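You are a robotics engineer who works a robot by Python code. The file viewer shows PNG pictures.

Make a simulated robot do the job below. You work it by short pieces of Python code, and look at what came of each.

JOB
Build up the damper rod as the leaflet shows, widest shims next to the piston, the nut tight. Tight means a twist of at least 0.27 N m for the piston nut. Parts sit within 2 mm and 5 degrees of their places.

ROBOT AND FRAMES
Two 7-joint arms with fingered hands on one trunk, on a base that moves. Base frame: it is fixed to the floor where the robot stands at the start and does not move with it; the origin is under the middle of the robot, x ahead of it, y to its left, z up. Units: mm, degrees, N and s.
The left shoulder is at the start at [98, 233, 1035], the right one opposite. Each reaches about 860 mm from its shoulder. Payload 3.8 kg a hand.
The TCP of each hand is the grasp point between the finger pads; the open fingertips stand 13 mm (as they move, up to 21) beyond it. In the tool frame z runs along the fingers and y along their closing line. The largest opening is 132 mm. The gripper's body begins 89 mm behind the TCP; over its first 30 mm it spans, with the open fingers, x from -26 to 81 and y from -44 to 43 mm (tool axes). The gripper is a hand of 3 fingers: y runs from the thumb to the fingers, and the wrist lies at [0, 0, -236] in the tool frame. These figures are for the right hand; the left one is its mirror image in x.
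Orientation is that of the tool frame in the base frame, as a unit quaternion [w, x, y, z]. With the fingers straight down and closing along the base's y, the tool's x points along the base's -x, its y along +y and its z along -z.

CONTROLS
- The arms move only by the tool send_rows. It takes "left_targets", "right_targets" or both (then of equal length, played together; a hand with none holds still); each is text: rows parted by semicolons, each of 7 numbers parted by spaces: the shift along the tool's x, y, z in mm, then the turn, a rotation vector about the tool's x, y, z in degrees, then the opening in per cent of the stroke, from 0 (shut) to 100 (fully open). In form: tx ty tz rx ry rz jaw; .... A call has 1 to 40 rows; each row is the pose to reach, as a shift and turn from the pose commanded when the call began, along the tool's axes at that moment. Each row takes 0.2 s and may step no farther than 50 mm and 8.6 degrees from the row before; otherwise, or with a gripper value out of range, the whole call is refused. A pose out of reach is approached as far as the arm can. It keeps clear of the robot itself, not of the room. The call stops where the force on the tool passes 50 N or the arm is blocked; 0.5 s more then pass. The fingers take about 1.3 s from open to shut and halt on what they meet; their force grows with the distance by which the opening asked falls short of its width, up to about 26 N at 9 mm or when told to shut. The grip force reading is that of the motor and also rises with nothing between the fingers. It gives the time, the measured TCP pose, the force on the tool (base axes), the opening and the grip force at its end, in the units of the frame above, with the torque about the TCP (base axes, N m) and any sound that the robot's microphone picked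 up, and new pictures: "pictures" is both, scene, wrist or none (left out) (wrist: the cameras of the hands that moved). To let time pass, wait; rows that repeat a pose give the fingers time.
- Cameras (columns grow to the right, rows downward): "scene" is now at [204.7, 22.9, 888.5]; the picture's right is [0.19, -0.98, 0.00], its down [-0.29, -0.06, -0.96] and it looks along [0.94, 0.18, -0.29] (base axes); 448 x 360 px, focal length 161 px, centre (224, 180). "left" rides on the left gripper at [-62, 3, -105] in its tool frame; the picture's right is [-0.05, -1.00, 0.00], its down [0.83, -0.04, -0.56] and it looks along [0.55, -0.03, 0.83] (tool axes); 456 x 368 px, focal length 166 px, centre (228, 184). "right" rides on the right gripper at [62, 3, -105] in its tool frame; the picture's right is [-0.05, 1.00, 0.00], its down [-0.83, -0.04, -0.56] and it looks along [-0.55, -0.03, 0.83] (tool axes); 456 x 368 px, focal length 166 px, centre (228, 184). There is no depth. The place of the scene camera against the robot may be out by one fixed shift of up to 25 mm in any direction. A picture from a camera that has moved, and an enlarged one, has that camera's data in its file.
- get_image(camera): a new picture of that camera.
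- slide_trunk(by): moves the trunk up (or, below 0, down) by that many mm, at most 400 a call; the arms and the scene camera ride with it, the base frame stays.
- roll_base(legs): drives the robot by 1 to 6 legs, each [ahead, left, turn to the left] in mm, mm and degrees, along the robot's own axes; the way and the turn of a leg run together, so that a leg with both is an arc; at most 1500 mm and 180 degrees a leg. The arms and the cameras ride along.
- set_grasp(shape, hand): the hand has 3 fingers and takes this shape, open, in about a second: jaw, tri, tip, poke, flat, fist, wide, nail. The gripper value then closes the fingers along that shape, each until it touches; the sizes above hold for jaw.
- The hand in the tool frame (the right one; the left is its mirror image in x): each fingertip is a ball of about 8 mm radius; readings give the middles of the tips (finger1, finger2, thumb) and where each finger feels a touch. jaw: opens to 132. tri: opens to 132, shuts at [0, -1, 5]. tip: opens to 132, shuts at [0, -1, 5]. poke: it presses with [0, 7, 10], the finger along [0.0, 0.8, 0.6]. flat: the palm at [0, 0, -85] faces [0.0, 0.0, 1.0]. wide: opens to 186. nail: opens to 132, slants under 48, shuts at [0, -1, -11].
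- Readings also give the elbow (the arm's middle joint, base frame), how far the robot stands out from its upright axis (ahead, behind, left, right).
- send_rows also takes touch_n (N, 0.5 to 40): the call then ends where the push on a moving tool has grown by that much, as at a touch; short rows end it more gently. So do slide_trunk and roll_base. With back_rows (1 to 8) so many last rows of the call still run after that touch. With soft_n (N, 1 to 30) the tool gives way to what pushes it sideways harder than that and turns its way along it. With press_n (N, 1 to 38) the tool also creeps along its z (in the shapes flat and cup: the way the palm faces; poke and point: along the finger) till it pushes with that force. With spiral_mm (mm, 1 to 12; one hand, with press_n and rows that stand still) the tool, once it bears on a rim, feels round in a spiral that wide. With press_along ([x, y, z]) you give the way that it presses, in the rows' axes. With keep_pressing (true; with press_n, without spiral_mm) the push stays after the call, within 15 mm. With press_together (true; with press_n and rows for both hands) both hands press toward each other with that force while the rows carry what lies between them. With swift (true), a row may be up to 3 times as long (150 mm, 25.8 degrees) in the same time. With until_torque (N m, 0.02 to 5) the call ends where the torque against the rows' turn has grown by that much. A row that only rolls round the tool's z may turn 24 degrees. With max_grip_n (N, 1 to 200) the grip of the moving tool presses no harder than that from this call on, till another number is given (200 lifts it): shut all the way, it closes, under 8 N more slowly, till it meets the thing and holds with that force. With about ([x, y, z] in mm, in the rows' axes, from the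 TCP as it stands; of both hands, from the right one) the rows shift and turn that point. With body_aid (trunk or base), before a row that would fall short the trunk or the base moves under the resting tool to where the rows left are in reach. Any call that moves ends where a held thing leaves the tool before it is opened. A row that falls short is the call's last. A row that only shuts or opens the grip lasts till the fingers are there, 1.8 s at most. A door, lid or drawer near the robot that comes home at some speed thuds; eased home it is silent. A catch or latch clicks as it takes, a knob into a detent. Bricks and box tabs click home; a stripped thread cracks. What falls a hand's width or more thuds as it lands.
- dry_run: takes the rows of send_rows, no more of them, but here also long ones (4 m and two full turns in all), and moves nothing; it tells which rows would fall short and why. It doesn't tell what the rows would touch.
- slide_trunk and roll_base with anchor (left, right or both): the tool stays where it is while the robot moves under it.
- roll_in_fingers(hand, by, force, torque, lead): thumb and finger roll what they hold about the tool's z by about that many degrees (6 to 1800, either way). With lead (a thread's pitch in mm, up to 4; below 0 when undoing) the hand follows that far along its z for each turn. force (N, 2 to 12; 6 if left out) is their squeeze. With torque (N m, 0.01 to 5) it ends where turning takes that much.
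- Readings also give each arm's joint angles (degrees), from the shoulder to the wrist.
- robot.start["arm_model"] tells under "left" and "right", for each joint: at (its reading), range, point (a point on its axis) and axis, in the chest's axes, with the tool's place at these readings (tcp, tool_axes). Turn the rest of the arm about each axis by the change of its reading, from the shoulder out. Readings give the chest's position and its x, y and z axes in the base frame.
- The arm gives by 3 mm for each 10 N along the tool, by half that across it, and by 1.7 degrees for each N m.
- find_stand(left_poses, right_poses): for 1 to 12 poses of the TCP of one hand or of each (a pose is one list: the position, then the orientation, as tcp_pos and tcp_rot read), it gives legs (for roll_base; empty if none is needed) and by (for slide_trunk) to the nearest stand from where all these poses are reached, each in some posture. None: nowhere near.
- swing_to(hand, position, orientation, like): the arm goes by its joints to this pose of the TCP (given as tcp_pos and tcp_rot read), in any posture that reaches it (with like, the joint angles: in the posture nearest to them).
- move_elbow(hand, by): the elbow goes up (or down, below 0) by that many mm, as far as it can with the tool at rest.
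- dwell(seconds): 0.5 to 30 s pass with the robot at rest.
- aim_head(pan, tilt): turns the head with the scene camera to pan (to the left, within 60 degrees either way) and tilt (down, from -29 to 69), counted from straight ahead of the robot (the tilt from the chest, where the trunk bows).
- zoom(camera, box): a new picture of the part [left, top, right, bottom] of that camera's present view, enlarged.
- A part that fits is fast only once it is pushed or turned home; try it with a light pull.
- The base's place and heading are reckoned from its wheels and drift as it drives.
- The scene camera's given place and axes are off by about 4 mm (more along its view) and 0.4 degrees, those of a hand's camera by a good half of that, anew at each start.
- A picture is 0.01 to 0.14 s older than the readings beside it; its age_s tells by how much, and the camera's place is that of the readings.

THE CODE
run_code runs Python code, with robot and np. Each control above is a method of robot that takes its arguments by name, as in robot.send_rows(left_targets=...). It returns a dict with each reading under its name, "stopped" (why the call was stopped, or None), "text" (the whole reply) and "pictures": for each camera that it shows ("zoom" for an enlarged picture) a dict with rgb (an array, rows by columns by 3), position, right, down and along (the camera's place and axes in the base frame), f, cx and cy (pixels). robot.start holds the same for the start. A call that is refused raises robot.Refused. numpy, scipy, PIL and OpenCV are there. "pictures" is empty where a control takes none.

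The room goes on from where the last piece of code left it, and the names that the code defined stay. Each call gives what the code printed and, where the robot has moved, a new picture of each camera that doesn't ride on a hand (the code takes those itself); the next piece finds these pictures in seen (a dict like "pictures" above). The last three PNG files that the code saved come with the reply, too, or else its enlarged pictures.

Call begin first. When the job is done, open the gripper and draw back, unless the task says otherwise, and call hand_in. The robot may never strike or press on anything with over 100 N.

Request:
begin()

```text
The code runs in /workdir/runs/start0.
time: 0.0
left_tcp_pos: [461.1, 152.3, 1050.0]
left_tcp_rot: [-0.001, -0.001, 1.0, 0.0]
left_force: [0.0, -0.6, 0.1]
left_ft_torque: [0.03, -0.01, 0.02]
left_grip_width: 132.0
left_finger_force: 0.1
left_shape: jaw
left_fingertips: [[-12.5, 73.9, 5.2], [11.8, 74.0, 4.5], [0.1, -75.0, 4.0]]
left_joint angles: [133.0, 65.1, -57.8, 98.5, -65.3, 115.2, -18.1]
left_elbow: [353.5, 391.6, 1148.9]
right_tcp_pos: [401.3, -178.7, 981.0]
right_tcp_rot: [0.001, 0.0, 1.0, 0.0]
right_force: [0.3, -0.9, 1.4]
right_ft_torque: [0.01, 0.01, 0.0]
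right_grip_width: 131.9
right_finger_force: 0.1
right_shape: jaw
right_fingertips: [[12.1, 73.9, 4.7], [-11.9, 73.4, 4.8], [-0.6, -75.3, 4.1]]
right_joint angles: [112.9, 69.8, -39.9, 120.2, 114.0, -115.2, -6.4]
right_elbow: [344.9, -437.8, 1081.2]
trunk travel left (down, up): [-325.0, 157.0]
robot x, y, heading: [-1.1, 1.0, 0.1]
stands out: [549.0, 283.0, 467.0, 512.0]
chest position: [53.1, 0.5, 1024.9]
chest axes: [[0.8578, 0.0, -0.514], [0.0, 1.0, 0.0], [0.514, 0.0, 0.8578]]
head pan, tilt: [11.1, 17.0]
at 0 s; pictures: scene
```

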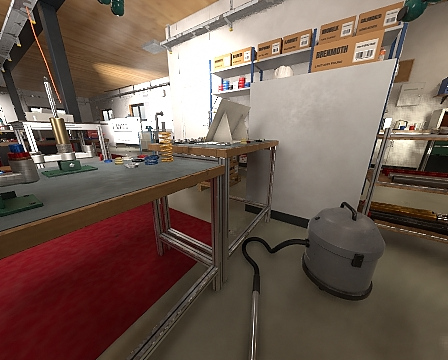

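```python
import json
for k,v in robot.start.items():
    if k not in('pictures','text'): print(k, v)
print(robot.start['pictures'].keys())
from PIL import Image
def save(p,name,scale=1):
    im=Image.fromarray(np.asarray(p['rgb']).astype('uint8'))
    if scale!=1: im=im.resize((int(im.width*scale),int(im.height*scale)),Image.LANCZOS)
    im.save(name)
r=robot.zoom(camera='scene',box=[0,80,224,260])
print(r['text'])
save(r['pictures']['zoom'],'z.png')
for c in ['left','right']:
    r=robot.get_image(camera=c); save(r['pictures'][c],c+'.png',2)
```

```text
stopped None
time 0.0
left_tcp_pos [461.1, 152.3, 1050.0]
left_tcp_rot [-0.001, -0.001, 1.0, 0.0]
left_force [0.0, -0.6, 0.1]
left_ft_torque [0.03, -0.01, 0.02]
left_grip_width 132.0
left_finger_force 0.1
left_shape jaw
left_fingertips [[-12.5, 73.9, 5.2], [11.8, 74.0, 4.5], [0.1, -75.0, 4.0]]
left_joint angles [133.0, 65.1, -57.8, 98.5, -65.3, 115.2, -18.1]
left_elbow [353.5, 391.6, 1148.9]
right_tcp_pos [401.3, -178.7, 981.0]
right_tcp_rot [0.001, 0.0, 1.0, 0.0]
right_force [0.3, -0.9, 1.4]
right_ft_torque [0.01, 0.01, 0.0]
right_grip_width 131.9
right_finger_force 0.1
right_shape jaw
right_fingertips [[12.1, 73.9, 4.7], [-11.9, 73.4, 4.8], [-0.6, -75.3, 4.1]]
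right_joint angles [112.9, 69.8, -39.9, 120.2, 114.0, -115.2, -6.4]
right_elbow [344.9, -437.8, 1081.2]
trunk travel left (down, up) [-325.0, 157.0]
robot x, y, heading [-1.1, 1.0, 0.1]
stands out [549.0, 283.0, 467.0, 512.0]
chest position [53.1, 0.5, 1024.9]
chest axes [[0.8578, 0.0, -0.514], [0.0, 1.0, 0.0], [0.514, 0.0, 0.8578]]
head pan, tilt [11.1, 17.0]
arm_model {'left': {'at': [132.99, 65.07, -57.83, 98.53, -65.32, 115.16, -18.06], 'range': [[-66.0, 170.0], [-23.0, 147.0], [-147.0, 147.0], [2.0, 144.0], [-164.0, 164.0], [-115.0, 115.0], [-172.0, 172.0]], 'point': [[20.0, 173.9, 0.0], [34.9, 232.8, 32.8], [82.4, 288.2, 96.2], [195.9, 394.5, 262.5], [212.8, 325.9, 332.8], [217.3, 151.8, 435.9], [245.6, 151.7, 388.7]], 'axis': [[0.0, -0.9553, -0.2955], [-0.6819, -0.2162, 0.6988], [-0.4906, -0.5734, -0.6561], [0.8661, -0.2378, -0.4397], [-0.0223, 0.8603, -0.5092], [0.8154, 0.3103, 0.4886], [-0.5141, 0.0002, 0.8578]], 'slides': [False, False, False, False, False, False, False], 'tcp': [338.8, 151.7, 233.2], 'tool_axes': [[-0.8578, -0.0002, -0.5141], [-0.0001, 1.0, -0.0003], [0.5141, -0.0002, -0.8578]]}, 'right': {'at': [112.85, 69.81, -39.92, 120.25, 114.02, -115.16, -6.4], 'range': [[-66.0, 170.0], [-23.0, 147.0], [-147.0, 147.0], [2.0, 144.0], [-164.0, 164.0], [-115.0, 115.0], [-172.0, 172.0]], 'point': [[20.0, -173.9, 0.0], [38.8, -234.5, 27.1], [92.9, -301.2, 71.6], [224.2, -437.9, 197.5], [228.4, -360.3, 260.0], [201.5, -178.2, 344.1], [229.9, -178.3, 297.0]], 'axis': [[0.0, -0.9553, 0.2955], [0.3884, -0.2723, -0.8803], [0.5594, -0.6895, 0.4601], [-0.8108, -0.34, 0.4764], [-0.1332, 0.8998, 0.4155], [0.8506, -0.1114, 0.5139], [0.517, -0.0008, -0.856]], 'slides': [False, False, False, False, False, False, False], 'tcp': [323.7, -178.4, 141.8], 'tool_axes': [[-0.856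, -0.0002, -0.517], [0.0003, 1.0, -0.0008], [0.517, -0.0008, -0.856]]}}
dict_keys(['scene', 'right', 'left'])
2.00 times; it has an f, cx and cy of its own
at 0 s; pictures: z.png, left.png, right.png
```

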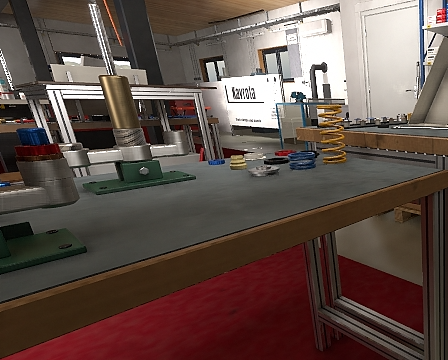

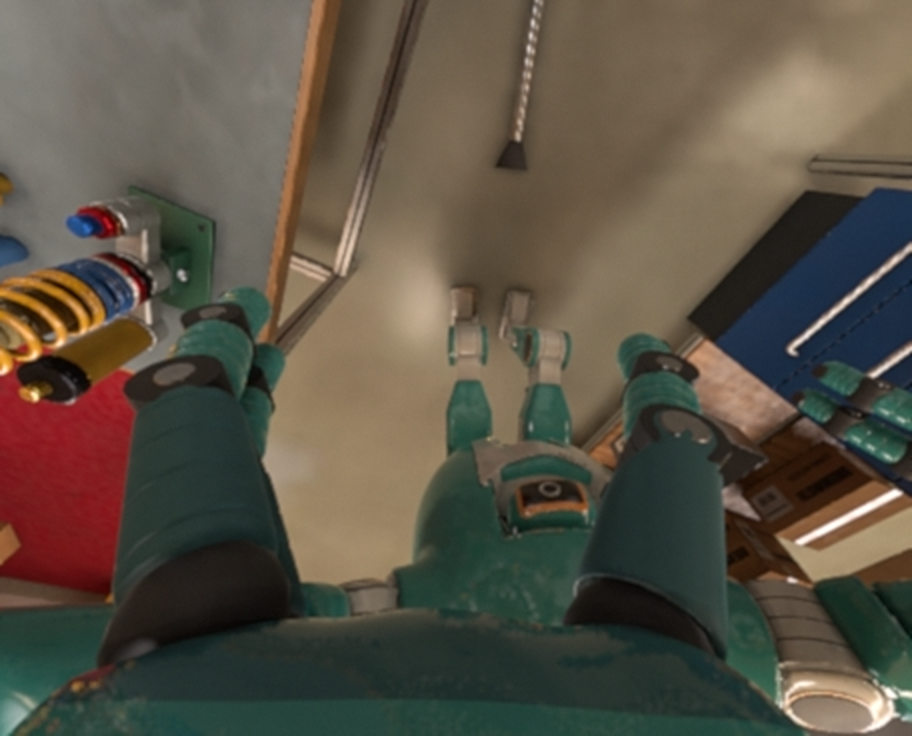

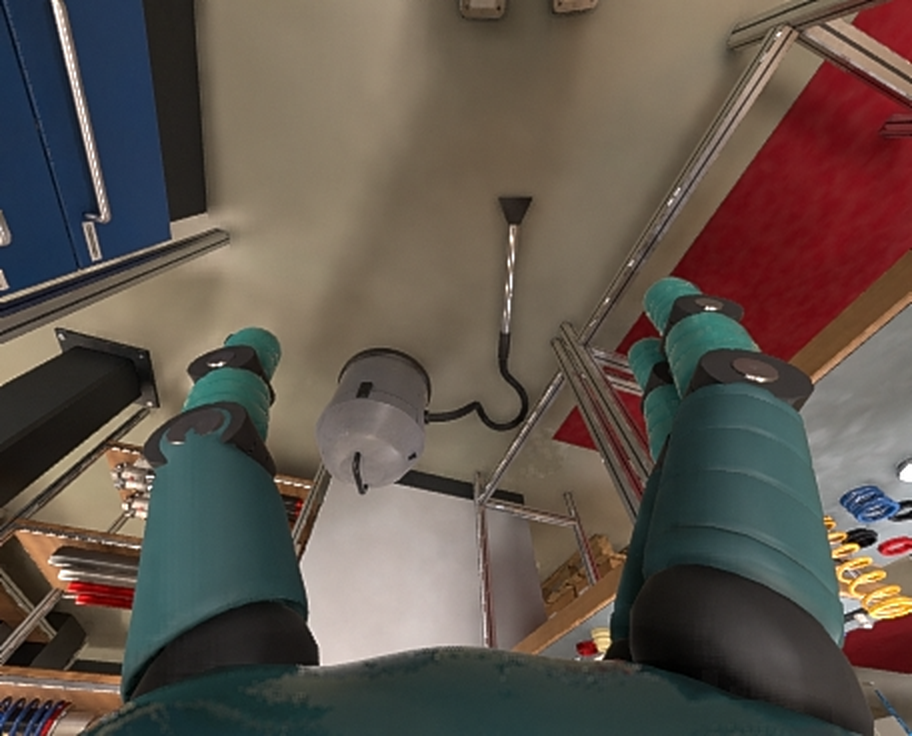

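```python
r=robot.aim_head(pan=58,tilt=10)
print(r['text'])
p=r['pictures']['scene']
save(p,'s.png',2.5)
print({k:v for k,v in p.items() if k!='rgb'})
```

```text
time: 1.3
left_tcp_pos: [461.1, 152.3, 1050.0]
left_tcp_rot: [-0.001, -0.001, 1.0, 0.0]
left_force: [0.1, 0.4, -0.3]
left_ft_torque: [-0.03, 0.0, 0.05]
left_grip_width: 132.0
left_finger_force: 0.0
left_shape: jaw
left_fingertips: [[-12.5, 73.9, 5.2], [11.8, 74.0, 4.5], [0.1, -75.0, 4.0]]
left_joint angles: [133.0, 65.1, -57.8, 98.5, -65.3, 115.2, -18.1]
left_elbow: [353.5, 391.6, 1148.9]
right_tcp_pos: [401.3, -178.7, 981.0]
right_tcp_rot: [0.001, 0.0, 1.0, 0.0]
right_force: [-0.2, -0.2, -0.7]
right_ft_torque: [0.03, -0.01, -0.03]
right_grip_width: 131.9
right_finger_force: 0.0
right_shape: jaw
right_fingertips: [[12.1, 73.9, 4.7], [-11.9, 73.4, 4.8], [-0.6, -75.3, 4.1]]
right_joint angles: [112.9, 69.8, -39.9, 120.2, 114.0, -115.2, -6.4]
right_elbow: [344.9, -437.8, 1081.2]
trunk travel left (down, up): [-325.0, 157.0]
robot x, y, heading: [-1.1, 1.0, 0.1]
stands out: [549.0, 283.0, 467.0, 512.0]
chest position: [53.1, 0.5, 1024.9]
chest axes: [[0.8578, 0.0, -0.5141], [0.0, 1.0, 0.0], [0.5141, 0.0, 0.8578]]
head pan, tilt: [34.3, 10.0]
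cut short: leg 1
{'position': array([186.7,  66.9, 903.1]), 'right': array([ 0.5634, -0.8262,  0.    ]), 'down': array([-0.1433, -0.0977, -0.9848]), 'along': array([ 0.8137,  0.5548, -0.1735]), 'f': 161.4, 'cx': 224.0, 'cy': 180.0, 'age_s': 0.108}
at 1 s; pictures: scene, s.png
```

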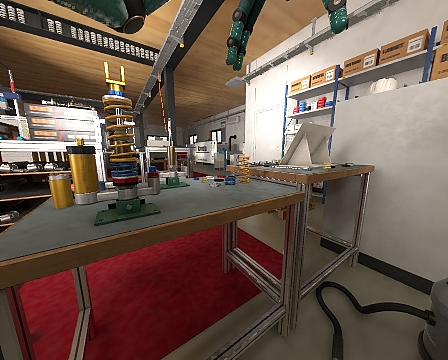

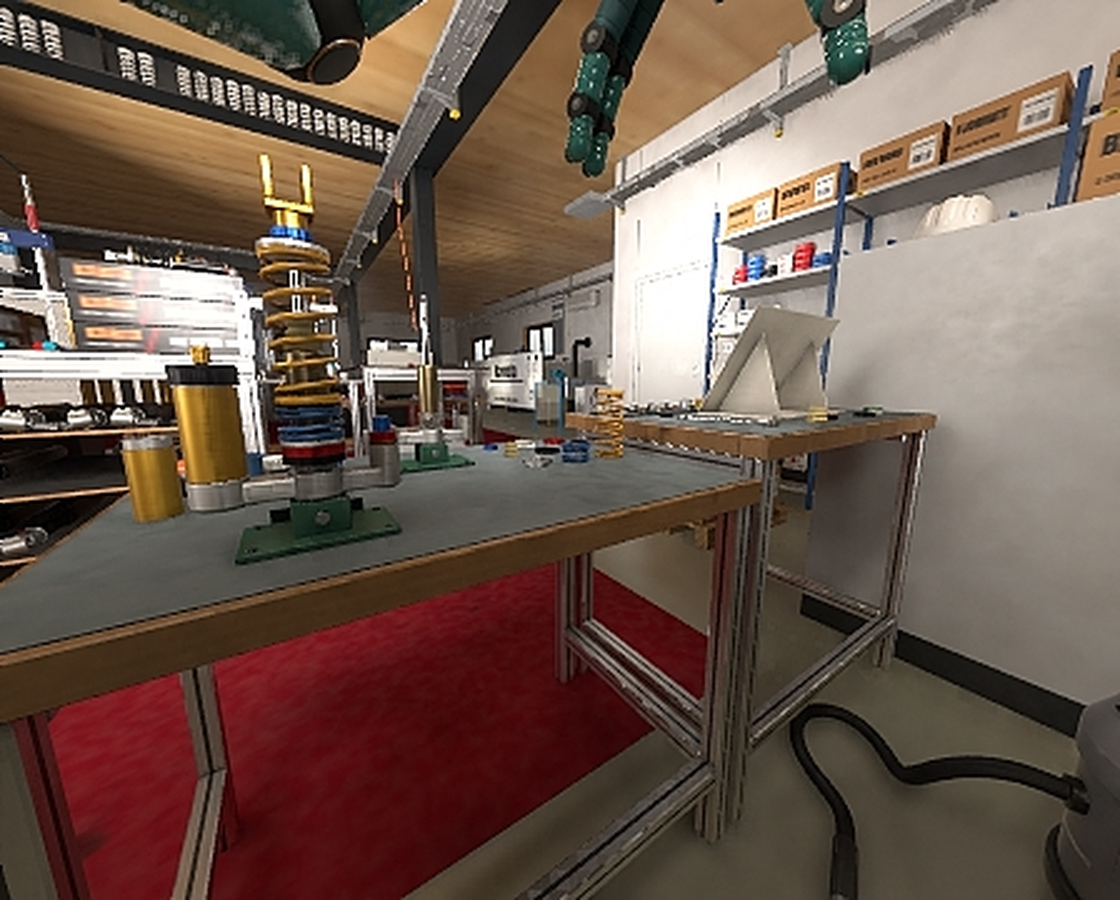

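```python
r=robot.slide_trunk(by=150)
print(r['text'])
r=robot.get_image(camera='scene'); p=r['pictures']['scene']; save(p,'s.png',2.5)
print({k:v for k,v in p.items() if k!='rgb'})
r=robot.zoom(camera='scene',box=[240,110,390,230]); save(r['pictures']['zoom'],'z1.png',2)
r=robot.zoom(camera='scene',box=[130,130,280,250]); save(r['pictures']['zoom'],'z2.png',2)
```

```text
time: 3.8
left_tcp_pos: [464.7, 151.6, 1197.7]
left_tcp_rot: [-0.002, 0.0, 1.0, -0.001]
left_force: [-1.0, 0.0, 0.0]
left_ft_torque: [-0.01, 0.02, -0.02]
left_grip_width: 132.0
left_finger_force: 0.0
left_shape: jaw
left_fingertips: [[-12.5, 73.9, 5.2], [11.8, 74.0, 4.5], [0.1, -75.0, 4.0]]
left_joint angles: [108.1, 53.7, -56.8, 84.3, -73.8, 114.8, -29.5]
left_elbow: [306.2, 373.2, 1302.2]
right_tcp_pos: [403.5, -179.3, 1128.7]
right_tcp_rot: [-0.001, 0.0, 1.0, -0.001]
right_force: [-0.1, 0.0, 0.1]
right_ft_torque: [0.05, 0.0, 0.01]
right_grip_width: 131.9
right_finger_force: 0.1
right_shape: jaw
right_fingertips: [[12.1, 73.9, 4.7], [-11.9, 73.4, 4.8], [-0.6, -75.3, 4.1]]
right_joint angles: [90.3, 59.5, -43.2, 107.8, 104.4, -115.1, -17.9]
right_elbow: [293.1, -423.5, 1233.3]
trunk travel left (down, up): [-475.0, 7.0]
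robot x, y, heading: [-1.0, 1.0, 0.1]
stands out: [552.0, 280.0, 444.0, 497.0]
chest position: [-8.9, -0.6, 1177.2]
chest axes: [[0.9876, 0.0, -0.1568], [0.0, 1.0, 0.0], [0.1568, 0.0, 0.9876]]
head pan, tilt: [34.3, 10.0]
{'position': array([ 207.7,   67. , 1086.4]), 'right': array([ 5.634e-01, -8.262e-01, -7.000e-04]), 'down': array([-0.1446, -0.0978, -0.9846]), 'along': array([ 0.8134,  0.5549, -0.1746]), 'f': 161.4, 'cx': 224.0, 'cy': 180.0, 'age_s': 0.117}
at 4 s; pictures: scene, s.png, z1.png, z2.png
```

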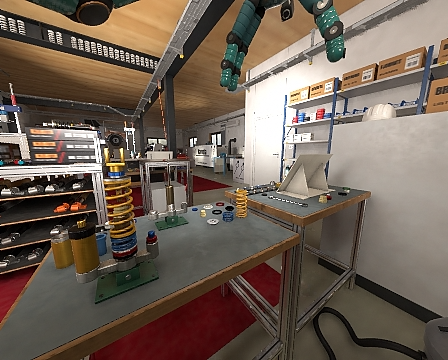

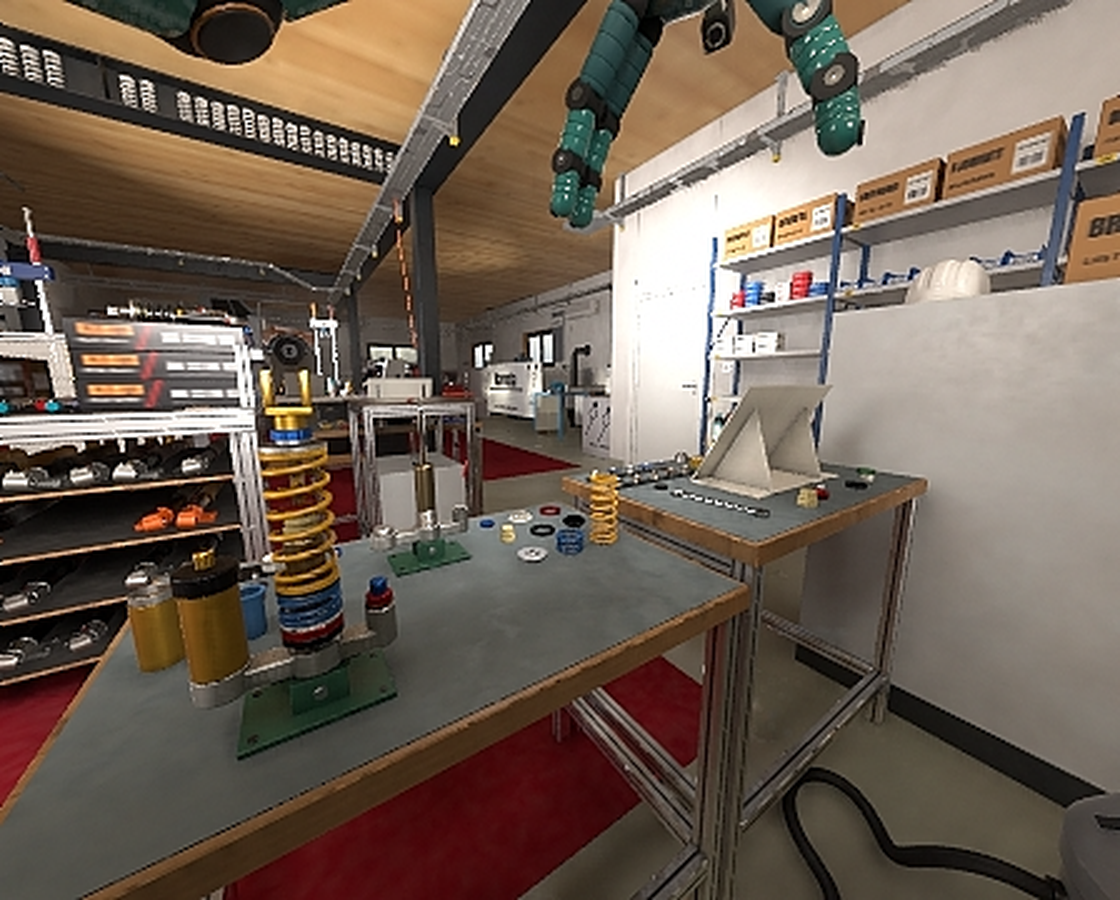

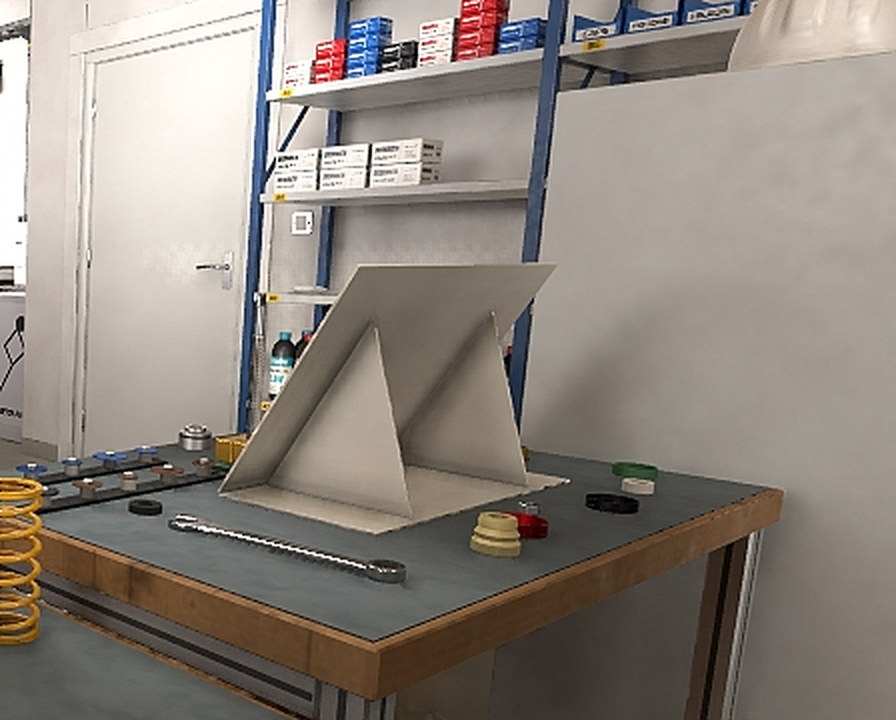

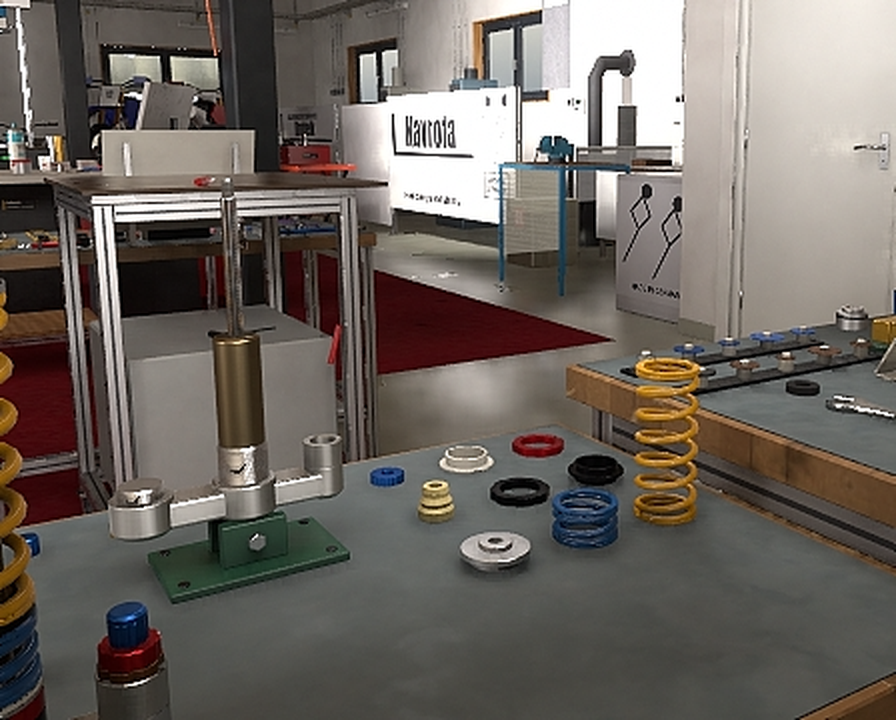

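```python
def ray(p,u,v):
    d=np.array(p['along'])+np.array(p['right'])*(u-p['cx'])/p['f']+np.array(p['down'])*(v-p['cy'])/p['f']
    return np.array(p['position'],float), d/np.linalg.norm(d)
def onz(p,u,v,z):
    o,d=ray(p,u,v); return o+d*(z-o[2])/d[2]
def tri(obs):
    A=np.zeros((3,3));b=np.zeros(3)
    for p,u,v in obs:
        o,d=ray(p,u,v); M=np.eye(3)-np.outer(d,d); A+=M;b+=M@o
    X=np.linalg.solve(A,b)
    res=[np.linalg.norm(np.cross(X-ray(p,u,v)[0],ray(p,u,v)[1])) for p,u,v in obs]
    return X,np.round(res,2)
def proj(p,X):
    d=np.array(X,float)-np.array(p['position']); z=d@np.array(p['along'])
    return np.array([p['cx']+p['f']*(d@np.array(p['right']))/z,p['cy']+p['f']*(d@np.array(p['down']))/z])
np.set_printoptions(precision=2,suppress=True,linewidth=160)
pB=p
pA={'position':np.array([186.7,66.9,903.1]),'right':np.array([0.5634,-0.8262,0.]),'down':np.array([-0.1433,-0.0977,-0.9848]),'along':np.array([0.8137,0.5548,-0.1735]),'f':161.4,'cx':224.,'cy':180.}
s=2.5
print('b1 corner',tri([(pA,758/s,481/s),(pB,748/s,587/s)]))
print('b2 corner',tri([(pA,767/s,437/s),(pB,755/s,545/s)]))
print('b2 corner2',tri([(pA,935/s,416/s),(pB,927/s,479/s)]))
print('b2 corner3',tri([(pA,566/s,415/s),(pB,563/s,479/s)]))
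for n,(u,v) in dict(a=(748,587),b=(90,890),c=(0,825),d=(130,610),e=(560,502)).items(): print(n,onz(pB,u/s,v/s,770))
print('leg',onz(pB,880/s,720/s,0), 'wall',onz(pB,797/s,660/s,0),onz(pB,1060/s,810/s,0))
print('shelf', onz(pB,0/s,700/s,0), 'table', onz(pB,355/s,540/s,0),onz(pB,480/s,530/s,0), 'door',onz(pB,615/s,470/s,0))
```

```text
b1 corner (array([917.35, 162.23, 734.42]), array([0.72, 0.72]))
b2 corner (array([926.53, 157.06, 808.38]), array([0.57, 0.57]))
b2 corner2 (array([1747.79, -170.7 ,  798.39]), array([0.65, 0.65]))
b2 corner3 (array([1141.6 ,  695.57,  802.33]), array([1.51, 1.51]))
a [845.69 151.97 770.  ]
b [207.56 424.79 770.  ]
c [177.79 535.1  770.  ]
d [294.98 850.09 770.  ]
e [1041.78  636.12  770.  ]
leg [1723.27 -148.94    0.  ] wall [1897.19   96.59    0.  ] [1632.84 -506.29    0.  ]
shelf [ 127.14 2341.86    0.  ] table [1572.84 2695.27    0.  ] [2185.6  2122.16    0.  ] door [4500.   2193.32    0.  ]
at 4 s; pictures: none, as the robot has not moved
```

```python
r=robot.aim_head(pan=-58,tilt=20)
print(r['head pan, tilt'], r['stopped'])
p=r['pictures']['scene']; save(p,'s.png',2.5); pC=p
r=robot.get_image(camera='left'); pl=r['pictures']['left']; save(pl,'l.png',2)
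r=robot.get_image(camera='right'); pr=r['pictures']['right']; save(pr,'r.png',2)
```

```text
[-45.9, 20.0] None
at 6 s; pictures: scene, s.png, l.png, r.png
```

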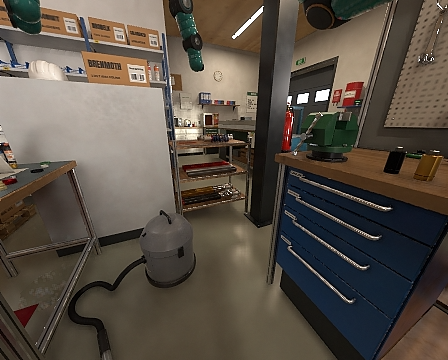

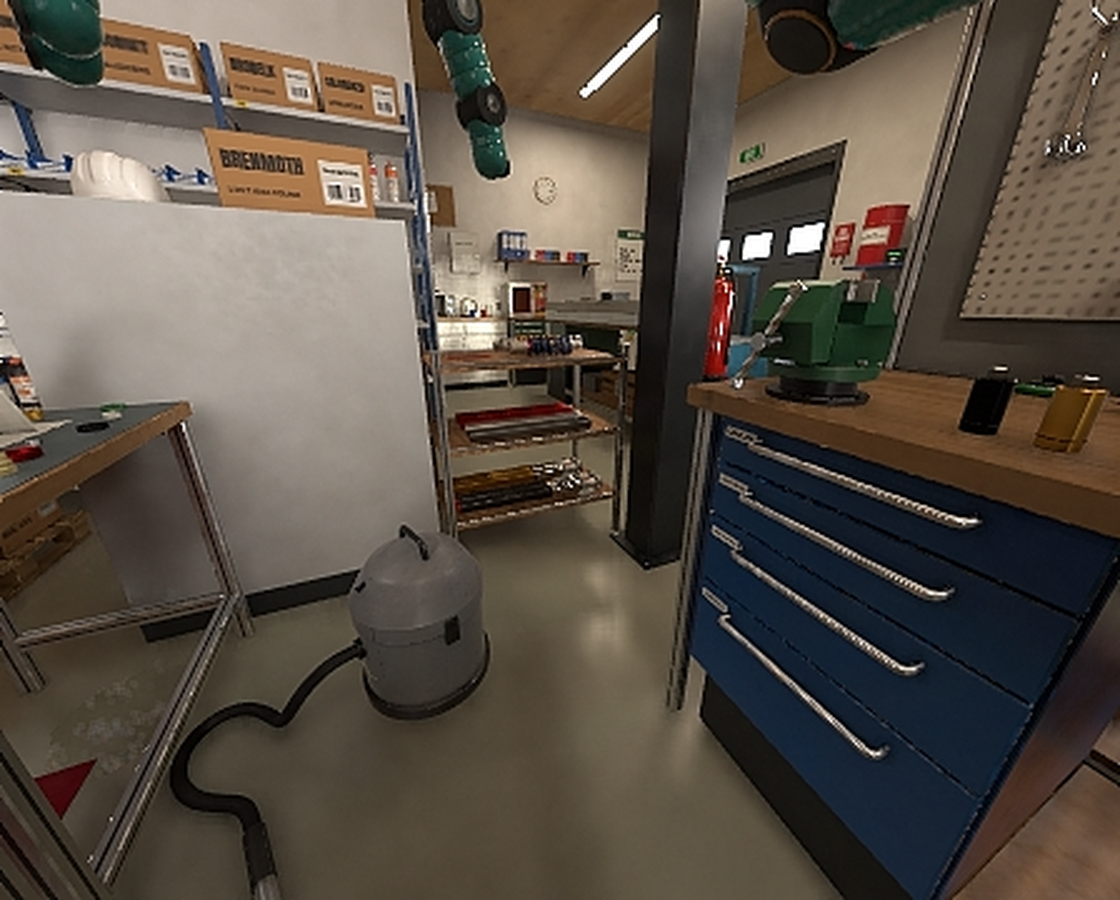

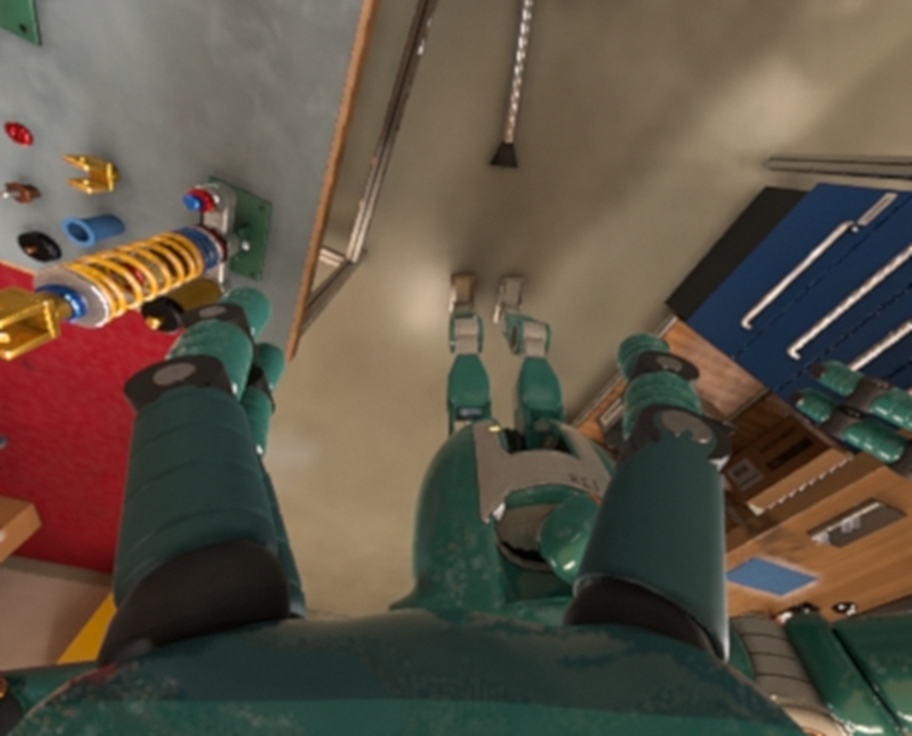

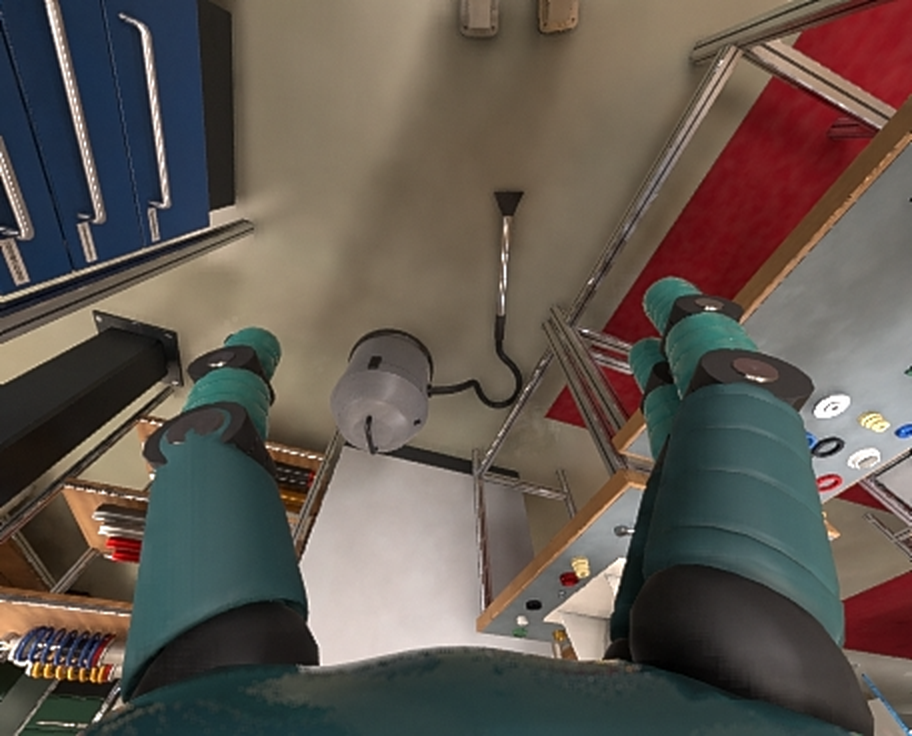

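```python
U=np.array([0.928,-0.371]);V=np.array([0.371,0.928])
def uv(X): return np.round([X[:2]@U,X[:2]@V])
for n,X in dict(leg=onz(pC,675/s,707/s,0),pl=onz(pC,700/s,720/s,0),pl2=onz(pC,845/s,899/s,0),shock=onz(pB,320/s,700/s,735),noz=onz(pr,510/2,192/2,0)).items(): print(n,X,uv(X))
for n,(u,v) in dict(a=(668,302),b=(765,188),c=(570,440),d=(365,258),e=(300,345)).items():
    X=onz(pl,u/2,v/2,0);print(n,X,uv(X))
X=onz(pl,290/2,360/2,735);print(X,uv(X))
X=onz(pl,0/2,262/2,735);print(X,uv(X))
X=onz(pC,687/s,390/s,900);print(X,uv(X))
```

```text
leg [ 527.66 -897.98    0.  ] [ 823. -638.]
pl [ 459.81 -911.26    0.  ] [ 765. -675.]
pl2 [  99.36 -771.23    0.  ] [ 378. -679.]
shock [381.87 508.69 735.  ] [166. 614.]
noz [475.56  -6.14   0.  ] [444. 171.]
a [  31.52 -763.68    0.  ] [ 313. -697.]
b [ 462.11 -929.52    0.  ] [ 774. -691.]
c [-792.85 -551.79    0.  ] [-531. -806.]
d [147.6 484.3   0. ] [-43. 504.]
e [-257.05  815.48    0.  ] [-541.  661.]
[146.53 471.26 735.  ] [-39. 492.]
[320.53 917.37 735.  ] [-43. 970.]
[ 571.43 -851.35  900.  ] [ 846. -578.]
at 6 s; pictures: none, as the robot has not moved
```

```python
from scipy.spatial.transform import Rotation as Rot
def brief(r,hands=('left','right')):
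    o=['t=%s'%r.get('time'),'stopped=%s'%r['stopped']]
    for h in hands:
        o.append(f"\n {h}: pos {r[h+'_tcp_pos']} rot {r[h+'_tcp_rot']} F {r[h+'_force']} T {r[h+'_ft_torque']} w {r[h+'_grip_width']} gf {r[h+'_finger_force']} J {r[h+'_joint angles']}")
    o.append(f"\n base {r.get('robot x, y, heading')} stands {r.get('stands out')} trunk {r.get('trunk travel left (down, up)')} head {r.get('head pan, tilt')}")
    print(' '.join(o))
    known=('time','left_','right_','trunk travel','robot x','stands out','chest ','head pan')
    for l in r['text'].split('\n'):
        if not l.startswith(known): print('  !',l)
r=robot.send_rows(right_targets='0 0 -35 0 0 0 100;0 0 -70 0 0 0 100')
brief(r)
r=robot.aim_head(pan=0,tilt=20)
r=robot.roll_base(legs=[[0,0,90]])
brief(r)
p=r['pictures']['scene']; save(p,'s1.png',2); p90=p
```

```text
t=6.6 stopped=None 
 left: pos [462.4, 151.3, 1199.7] rot [0.0, -0.001, 1.0, -0.002] F [0.1, -0.1, 0.1] T [-0.02, 0.0, -0.01] w 132.0 gf 0.0 J [107.9, 53.8, -56.9, 84.4, -73.7, 114.7, -29.5] 
 right: pos [401.1, -178.1, 1198.3] rot [0.0, -0.001, 1.0, -0.001] F [-0.2, -0.3, 0.1] T [-0.02, 0.02, 0.01] w 131.9 gf 0.0 J [103.9, 62.2, -50.8, 100.4, 112.5, -115.6, -20.9] 
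 base [-1.1, 1.0, 0.1] stands [549.0, 280.0, 444.0, 488.0] trunk [-475.0, 7.0] head [-45.9, 20.0]
  ! right joints allow a turn about the tool's z of: [200.0, -150.0]
t=12.2 stopped=None 
 left: pos [-149.4, 463.1, 1201.1] rot [0.003, -0.706, 0.708, -0.001] F [-0.1, -0.9, 0.2] T [-0.01, -0.02, 0.02] w 132.0 gf 0.0 J [108.0, 53.8, -56.8, 84.5, -73.7, 114.7, -29.4] 
 right: pos [180.3, 399.6, 1198.5] rot [0.002, -0.705, 0.709, 0.0] F [0.1, -0.7, 0.0] T [0.0, 0.03, -0.05] w 131.9 gf 0.1 J [103.9, 62.2, -50.7, 100.4, 112.4, -115.6, -20.9] 
 base [-0.3, 0.5, 89.6] stands [548.0, 280.0, 445.0, 488.0] trunk [-476.0, 6.0] head [0.1, 20.0]
at 12 s; pictures: scene, s1.png
```

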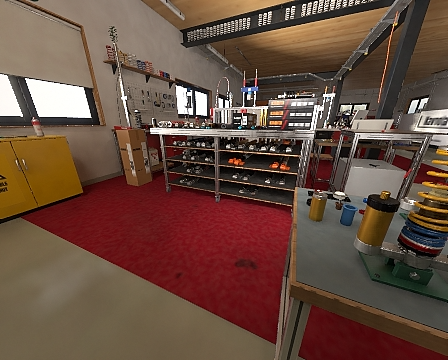

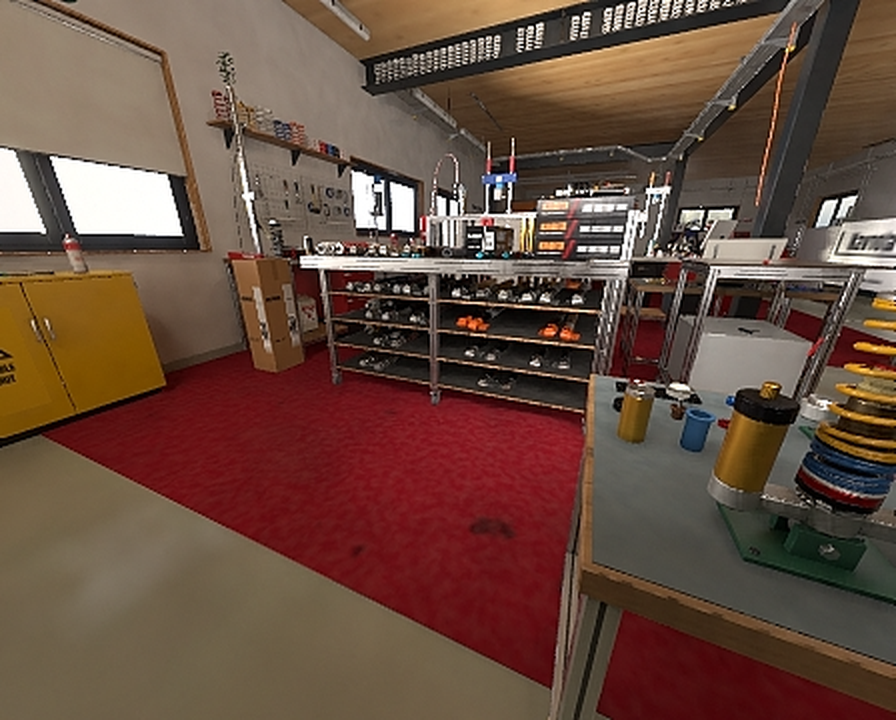

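```python
for n,(u,v,z) in dict(shelfL=(336,385,0),shelfM=(435,403,0),yel=(165,388,0),box=(275,374,0),bc=(590,375,735),bc2=(582,565,735)).items():
    X=onz(p90,u/2,v/2,z);print(n,X,uv(X))
r=robot.roll_base(legs=[[0,0,60]])
brief(r)
p=r['pictures']['scene']; save(p,'s1.png',2); p150=p
```

```text
shelfL [-882.31 2582.36    0.  ] [-1777.  2069.]
shelfM [ -82.11 2271.48    0.  ] [-919. 2077.]
yel [-2199.75  2530.87     0.  ] [-2980.  1533.]
box [-1483.51  2814.26     0.  ] [-2421.  2061.]
bc [ 383.97 1021.39  735.  ] [ -23. 1090.]
bc2 [149.13 481.25 735.  ] [-40. 502.]
t=15.2 stopped=None 
 left: pos [-473.0, 107.7, 1200.3] rot [-0.003, 0.964, -0.267, 0.0] F [0.7, 0.0, 0.5] T [-0.01, -0.06, 0.01] w 132.0 gf 0.0 J [108.0, 53.8, -56.8, 84.5, -73.7, 114.7, -29.4] 
 right: pos [-250.8, 360.5, 1197.7] rot [-0.001, 0.964, -0.266, -0.001] F [0.9, -0.4, 0.0] T [-0.04, 0.02, 0.02] w 131.9 gf 0.1 J [103.9, 62.2, -50.7, 100.4, 112.4, -115.7, -20.9] 
 base [-0.0, -2.1, 149.2] stands [548.0, 280.0, 445.0, 488.0] trunk [-476.0, 6.0] head [0.1, 20.0]
at 15 s; pictures: scene, s1.png
```

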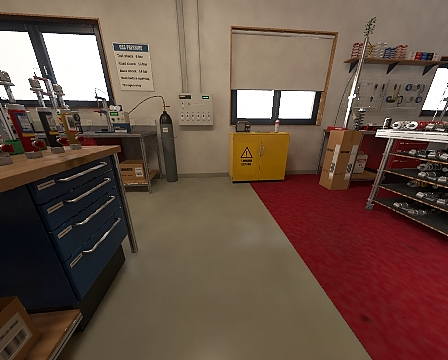

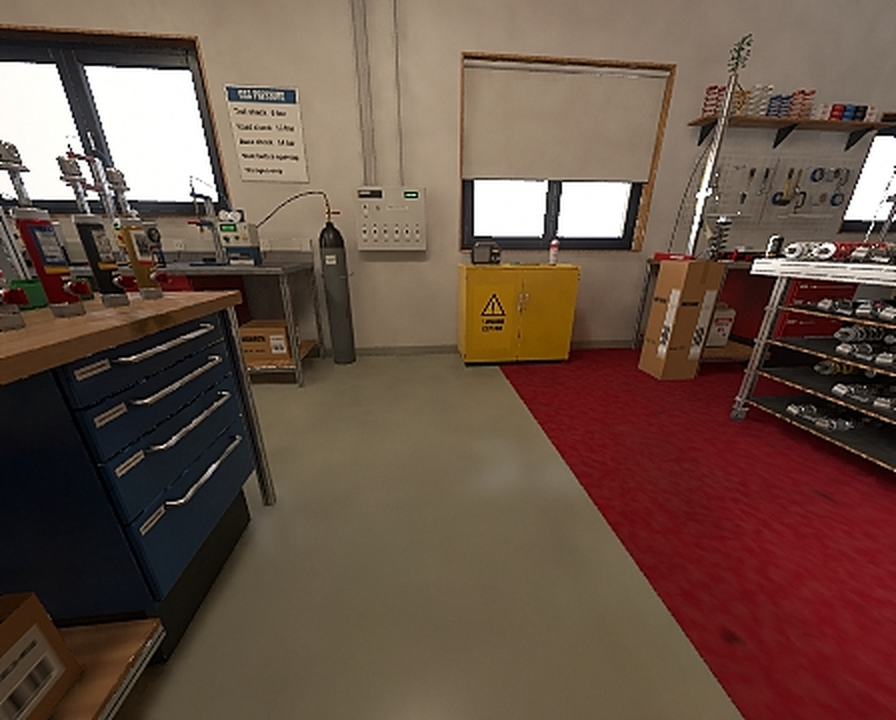

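```python
r=robot.roll_base(legs=[[620,0,0],[0,0,-81],[700,0,0]])
brief(r)
p=r['pictures']['scene']; save(p,'s1.png',2); pp=p
print(uv(np.array(r['robot x, y, heading'])))
```

```text
t=26.0 stopped=None 
 left: pos [-303.0, 1478.0, 1199.3] rot [0.001, -0.583, 0.813, -0.001] F [0.6, -0.7, 0.1] T [0.0, -0.02, 0.02] w 132.0 gf 0.1 J [108.0, 53.8, -56.8, 84.4, -73.7, 114.7, -29.4] 
 right: pos [-10.7, 1313.4, 1196.8] rot [0.001, -0.582, 0.814, 0.0] F [-0.3, -0.4, 0.0] T [-0.02, -0.03, 0.01] w 131.9 gf 0.0 J [103.8, 62.3, -50.7, 100.4, 112.4, -115.6, -20.9] 
 base [-309.7, 996.7, 71.0] stands [549.0, 280.0, 444.0, 489.0] trunk [-475.0, 6.0] head [0.1, 20.0]
[-657.  810.]
at 26 s; pictures: scene, s1.png
```

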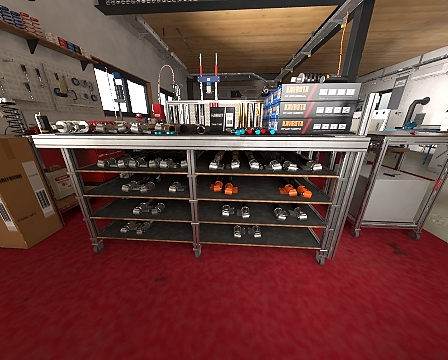

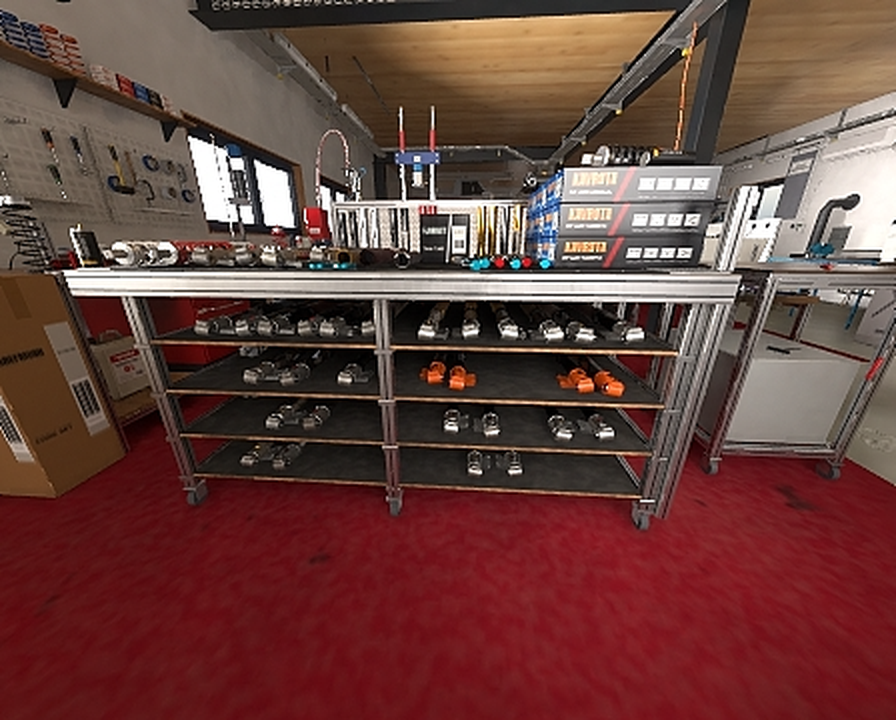

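```python
for n,(u,v,z) in dict(L=(195,505,0),M=(395,516,0),R=(640,529,0),T=(712,475,0)).items():
    X=onz(pp,u/2,v/2,z);print(n,X,uv(X))
for z in (950,980): print(uv(onz(pp,735/2,302/2,z-60)))
r=robot.roll_base(legs=[[500,0,0],[0,0,-92.8]])
brief(r)
p=r['pictures']['scene']; save(p,'s1.png',2); pp=p
print(uv(np.array(r['robot x, y, heading'])))
```

```text
L [-918.21 2597.84    0.  ] [-1816.  2070.]
M [-109.77 2259.05    0.  ] [-940. 2056.]
R [ 798.   1881.16    0.  ] [  43. 2042.]
T [1400.34 2009.99    0.  ] [ 554. 2385.]
[ 188. 2100.]
[  43. 1919.]
t=32.7 stopped=None 
 left: pos [339.7, 1457.9, 1201.1] rot [0.001, 0.168, 0.986, -0.001] F [0.7, -1.1, -0.1] T [0.01, 0.04, 0.01] w 132.0 gf 0.0 J [108.0, 53.8, -56.9, 84.4, -73.8, 114.7, -29.5] 
 right: pos [172.4, 1166.5, 1198.2] rot [0.001, 0.167, 0.986, 0.0] F [-1.0, 0.3, 0.2] T [-0.03, 0.02, 0.02] w 131.9 gf 0.2 J [103.8, 62.3, -50.7, 100.4, 112.4, -115.6, -20.9] 
 base [-145.8, 1467.9, -19.2] stands [549.0, 280.0, 444.0, 489.0] trunk [-476.0, 6.0] head [0.1, 20.0]
[-680. 1308.]
at 33 s; pictures: scene, s1.png
```

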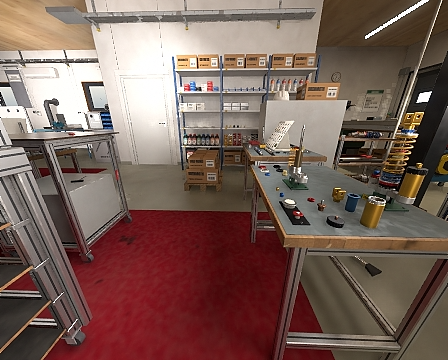

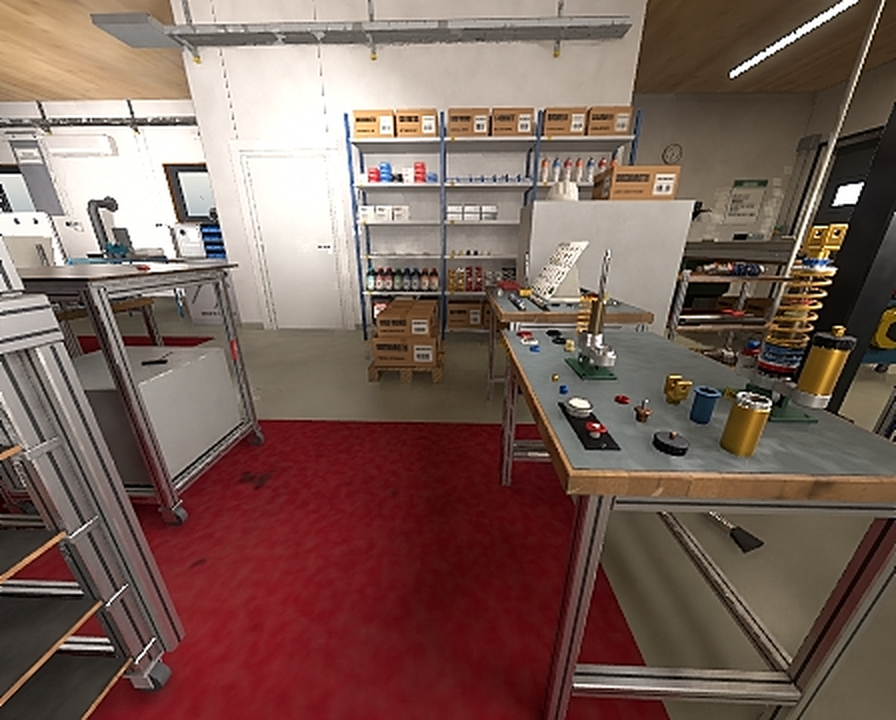

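```python
def goto(u,v,hd,r0):
    x,y,h=r0['robot x, y, heading']; T=u*U+v*V; d=T-np.array([x,y]); a=np.radians(h)
    return [float(d@[np.cos(a),np.sin(a)]),float(d@[-np.sin(a),np.cos(a)]),float((hd-h+180)%360-180)]
l=goto(-600,1450,-21.8,r); r=robot.roll_base(legs=[[l[0],l[1],0],[0,0,l[2]]]); brief(r,())
l=goto(500,1470,-21.8,r); print(l); r=robot.roll_base(legs=[[l[0],l[1],0]]); brief(r,())
print(uv(np.array(r['robot x, y, heading'])))
r=robot.aim_head(pan=-25,tilt=20)
p=r['pictures']['scene']; save(p,'s1.png',2); pp=p
```

```text
t=35.0 stopped=None 
 base [-19.4, 1566.7, -21.6] stands [549.0, 280.0, 445.0, 488.0] trunk [-475.0, 6.0] head [0.1, 20.0]
[1099.3732068110187, 17.925028481339158, -0.19999999999998863]
t=41.0 stopped=None 
 base [1010.5, 1156.6, -22.6] stands [549.0, 280.0, 444.0, 489.0] trunk [-475.0, 6.0] head [0.1, 20.0]
[ 509. 1448.]
at 42 s; pictures: scene, s1.png
```

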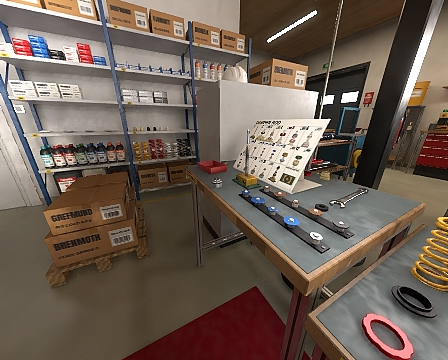

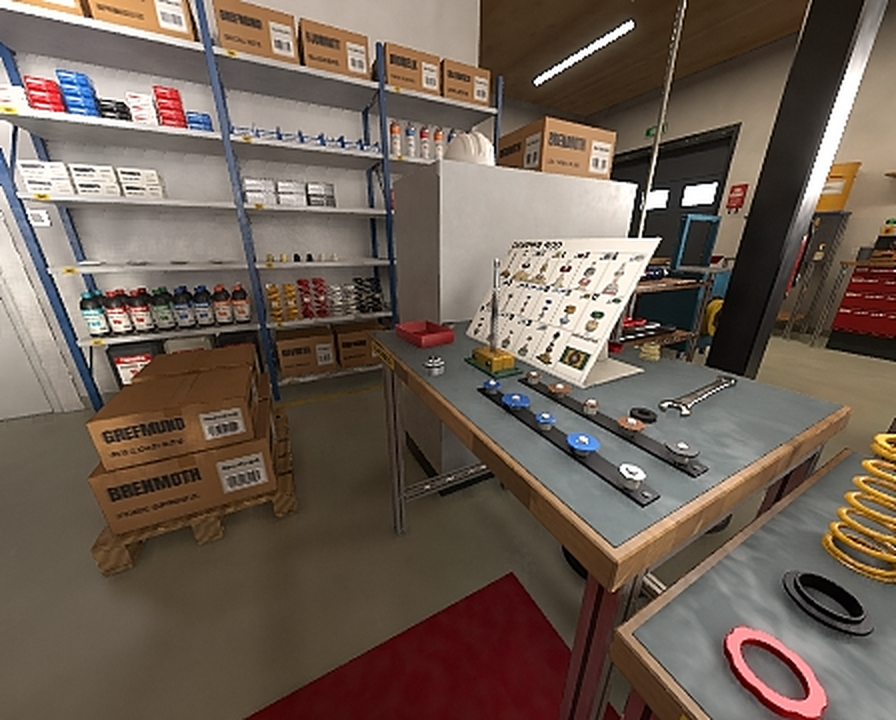

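```python
for n,(u,v,z) in dict(P1=(105,574,0),P2=(297,510,0),c1=(617,556,805),c2=(372,333,805),c3=(851,408,805),rod=(495,368,810)).items():
    X=onz(pp,u/2,v/2,z);print(n,X,uv(X))
l=goto(1200,1520,-111.8,r); print(l); r=robot.roll_base(legs=[[l[0],l[1],0],[0,0,l[2]]]); brief(r,())
print(uv(np.array(r['robot x, y, heading'])))
r=robot.aim_head(pan=0,tilt=25)
p=r['pictures']['scene']; save(p,'s1.png',2); pp=p
```

```text
P1 [2588.75 1237.43    0.  ] [1943. 2109.]
P2 [2384.08  669.23    0.  ] [1964. 1506.]
c1 [1219.01  771.42  805.  ] [ 845. 1168.]
c2 [2012.75  473.01  805.  ] [1692. 1186.]
c3 [1012.22  212.15  805.  ] [861. 572.]
rod [1555.02  474.04  810.  ] [1267. 1017.]
[689.1999955024501, 79.73951466759004, -89.19999999999999]
t=49.7 stopped=None 
 base [1691.4, 962.5, -108.3] stands [549.0, 280.0, 444.0, 489.0] trunk [-476.0, 6.0] head [-25.0, 20.0]
[1213. 1521.]
at 51 s; pictures: scene, s1.png
```

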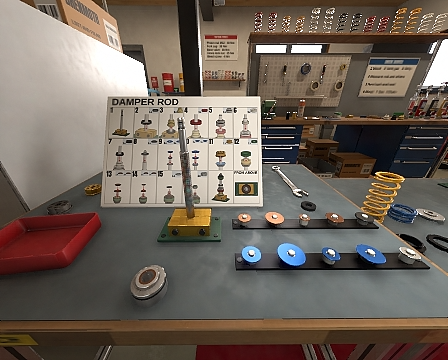

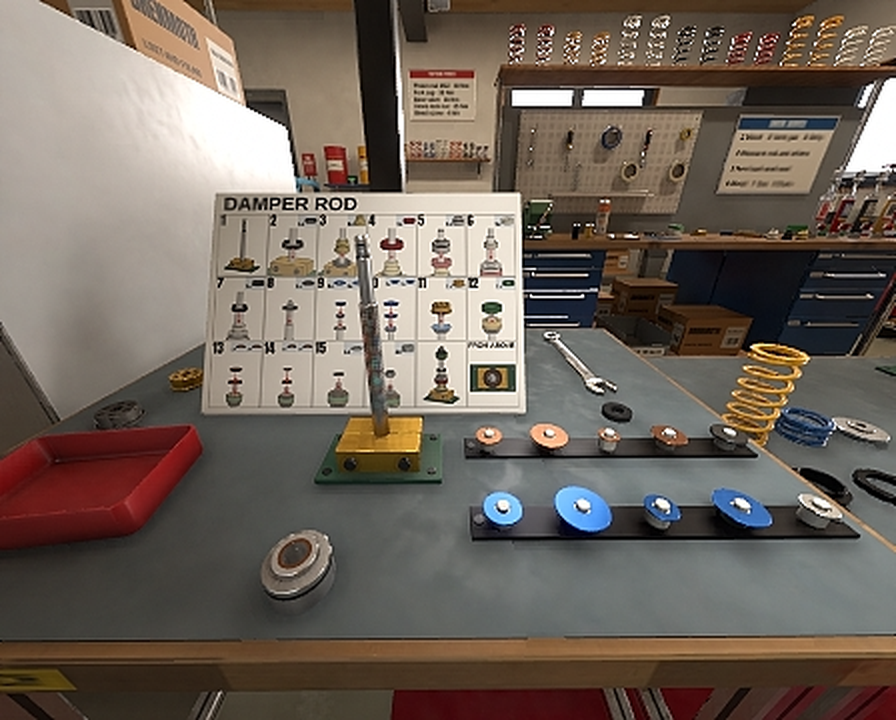

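```python
def Z(box,name,cam='scene',sc=2):
    r=robot.zoom(camera=cam,box=list(box)); p=r['pictures']['zoom']; save(p,name,sc); return p
Z([98,92,268,212],'z1.png',sc=3)
Z([104,102,184,172],'z2.png',sc=2.5)
Z([184,102,264,172],'z3.png',sc=2.5)
```

```text
at 51 s; pictures: z1.png, z2.png, z3.png
```

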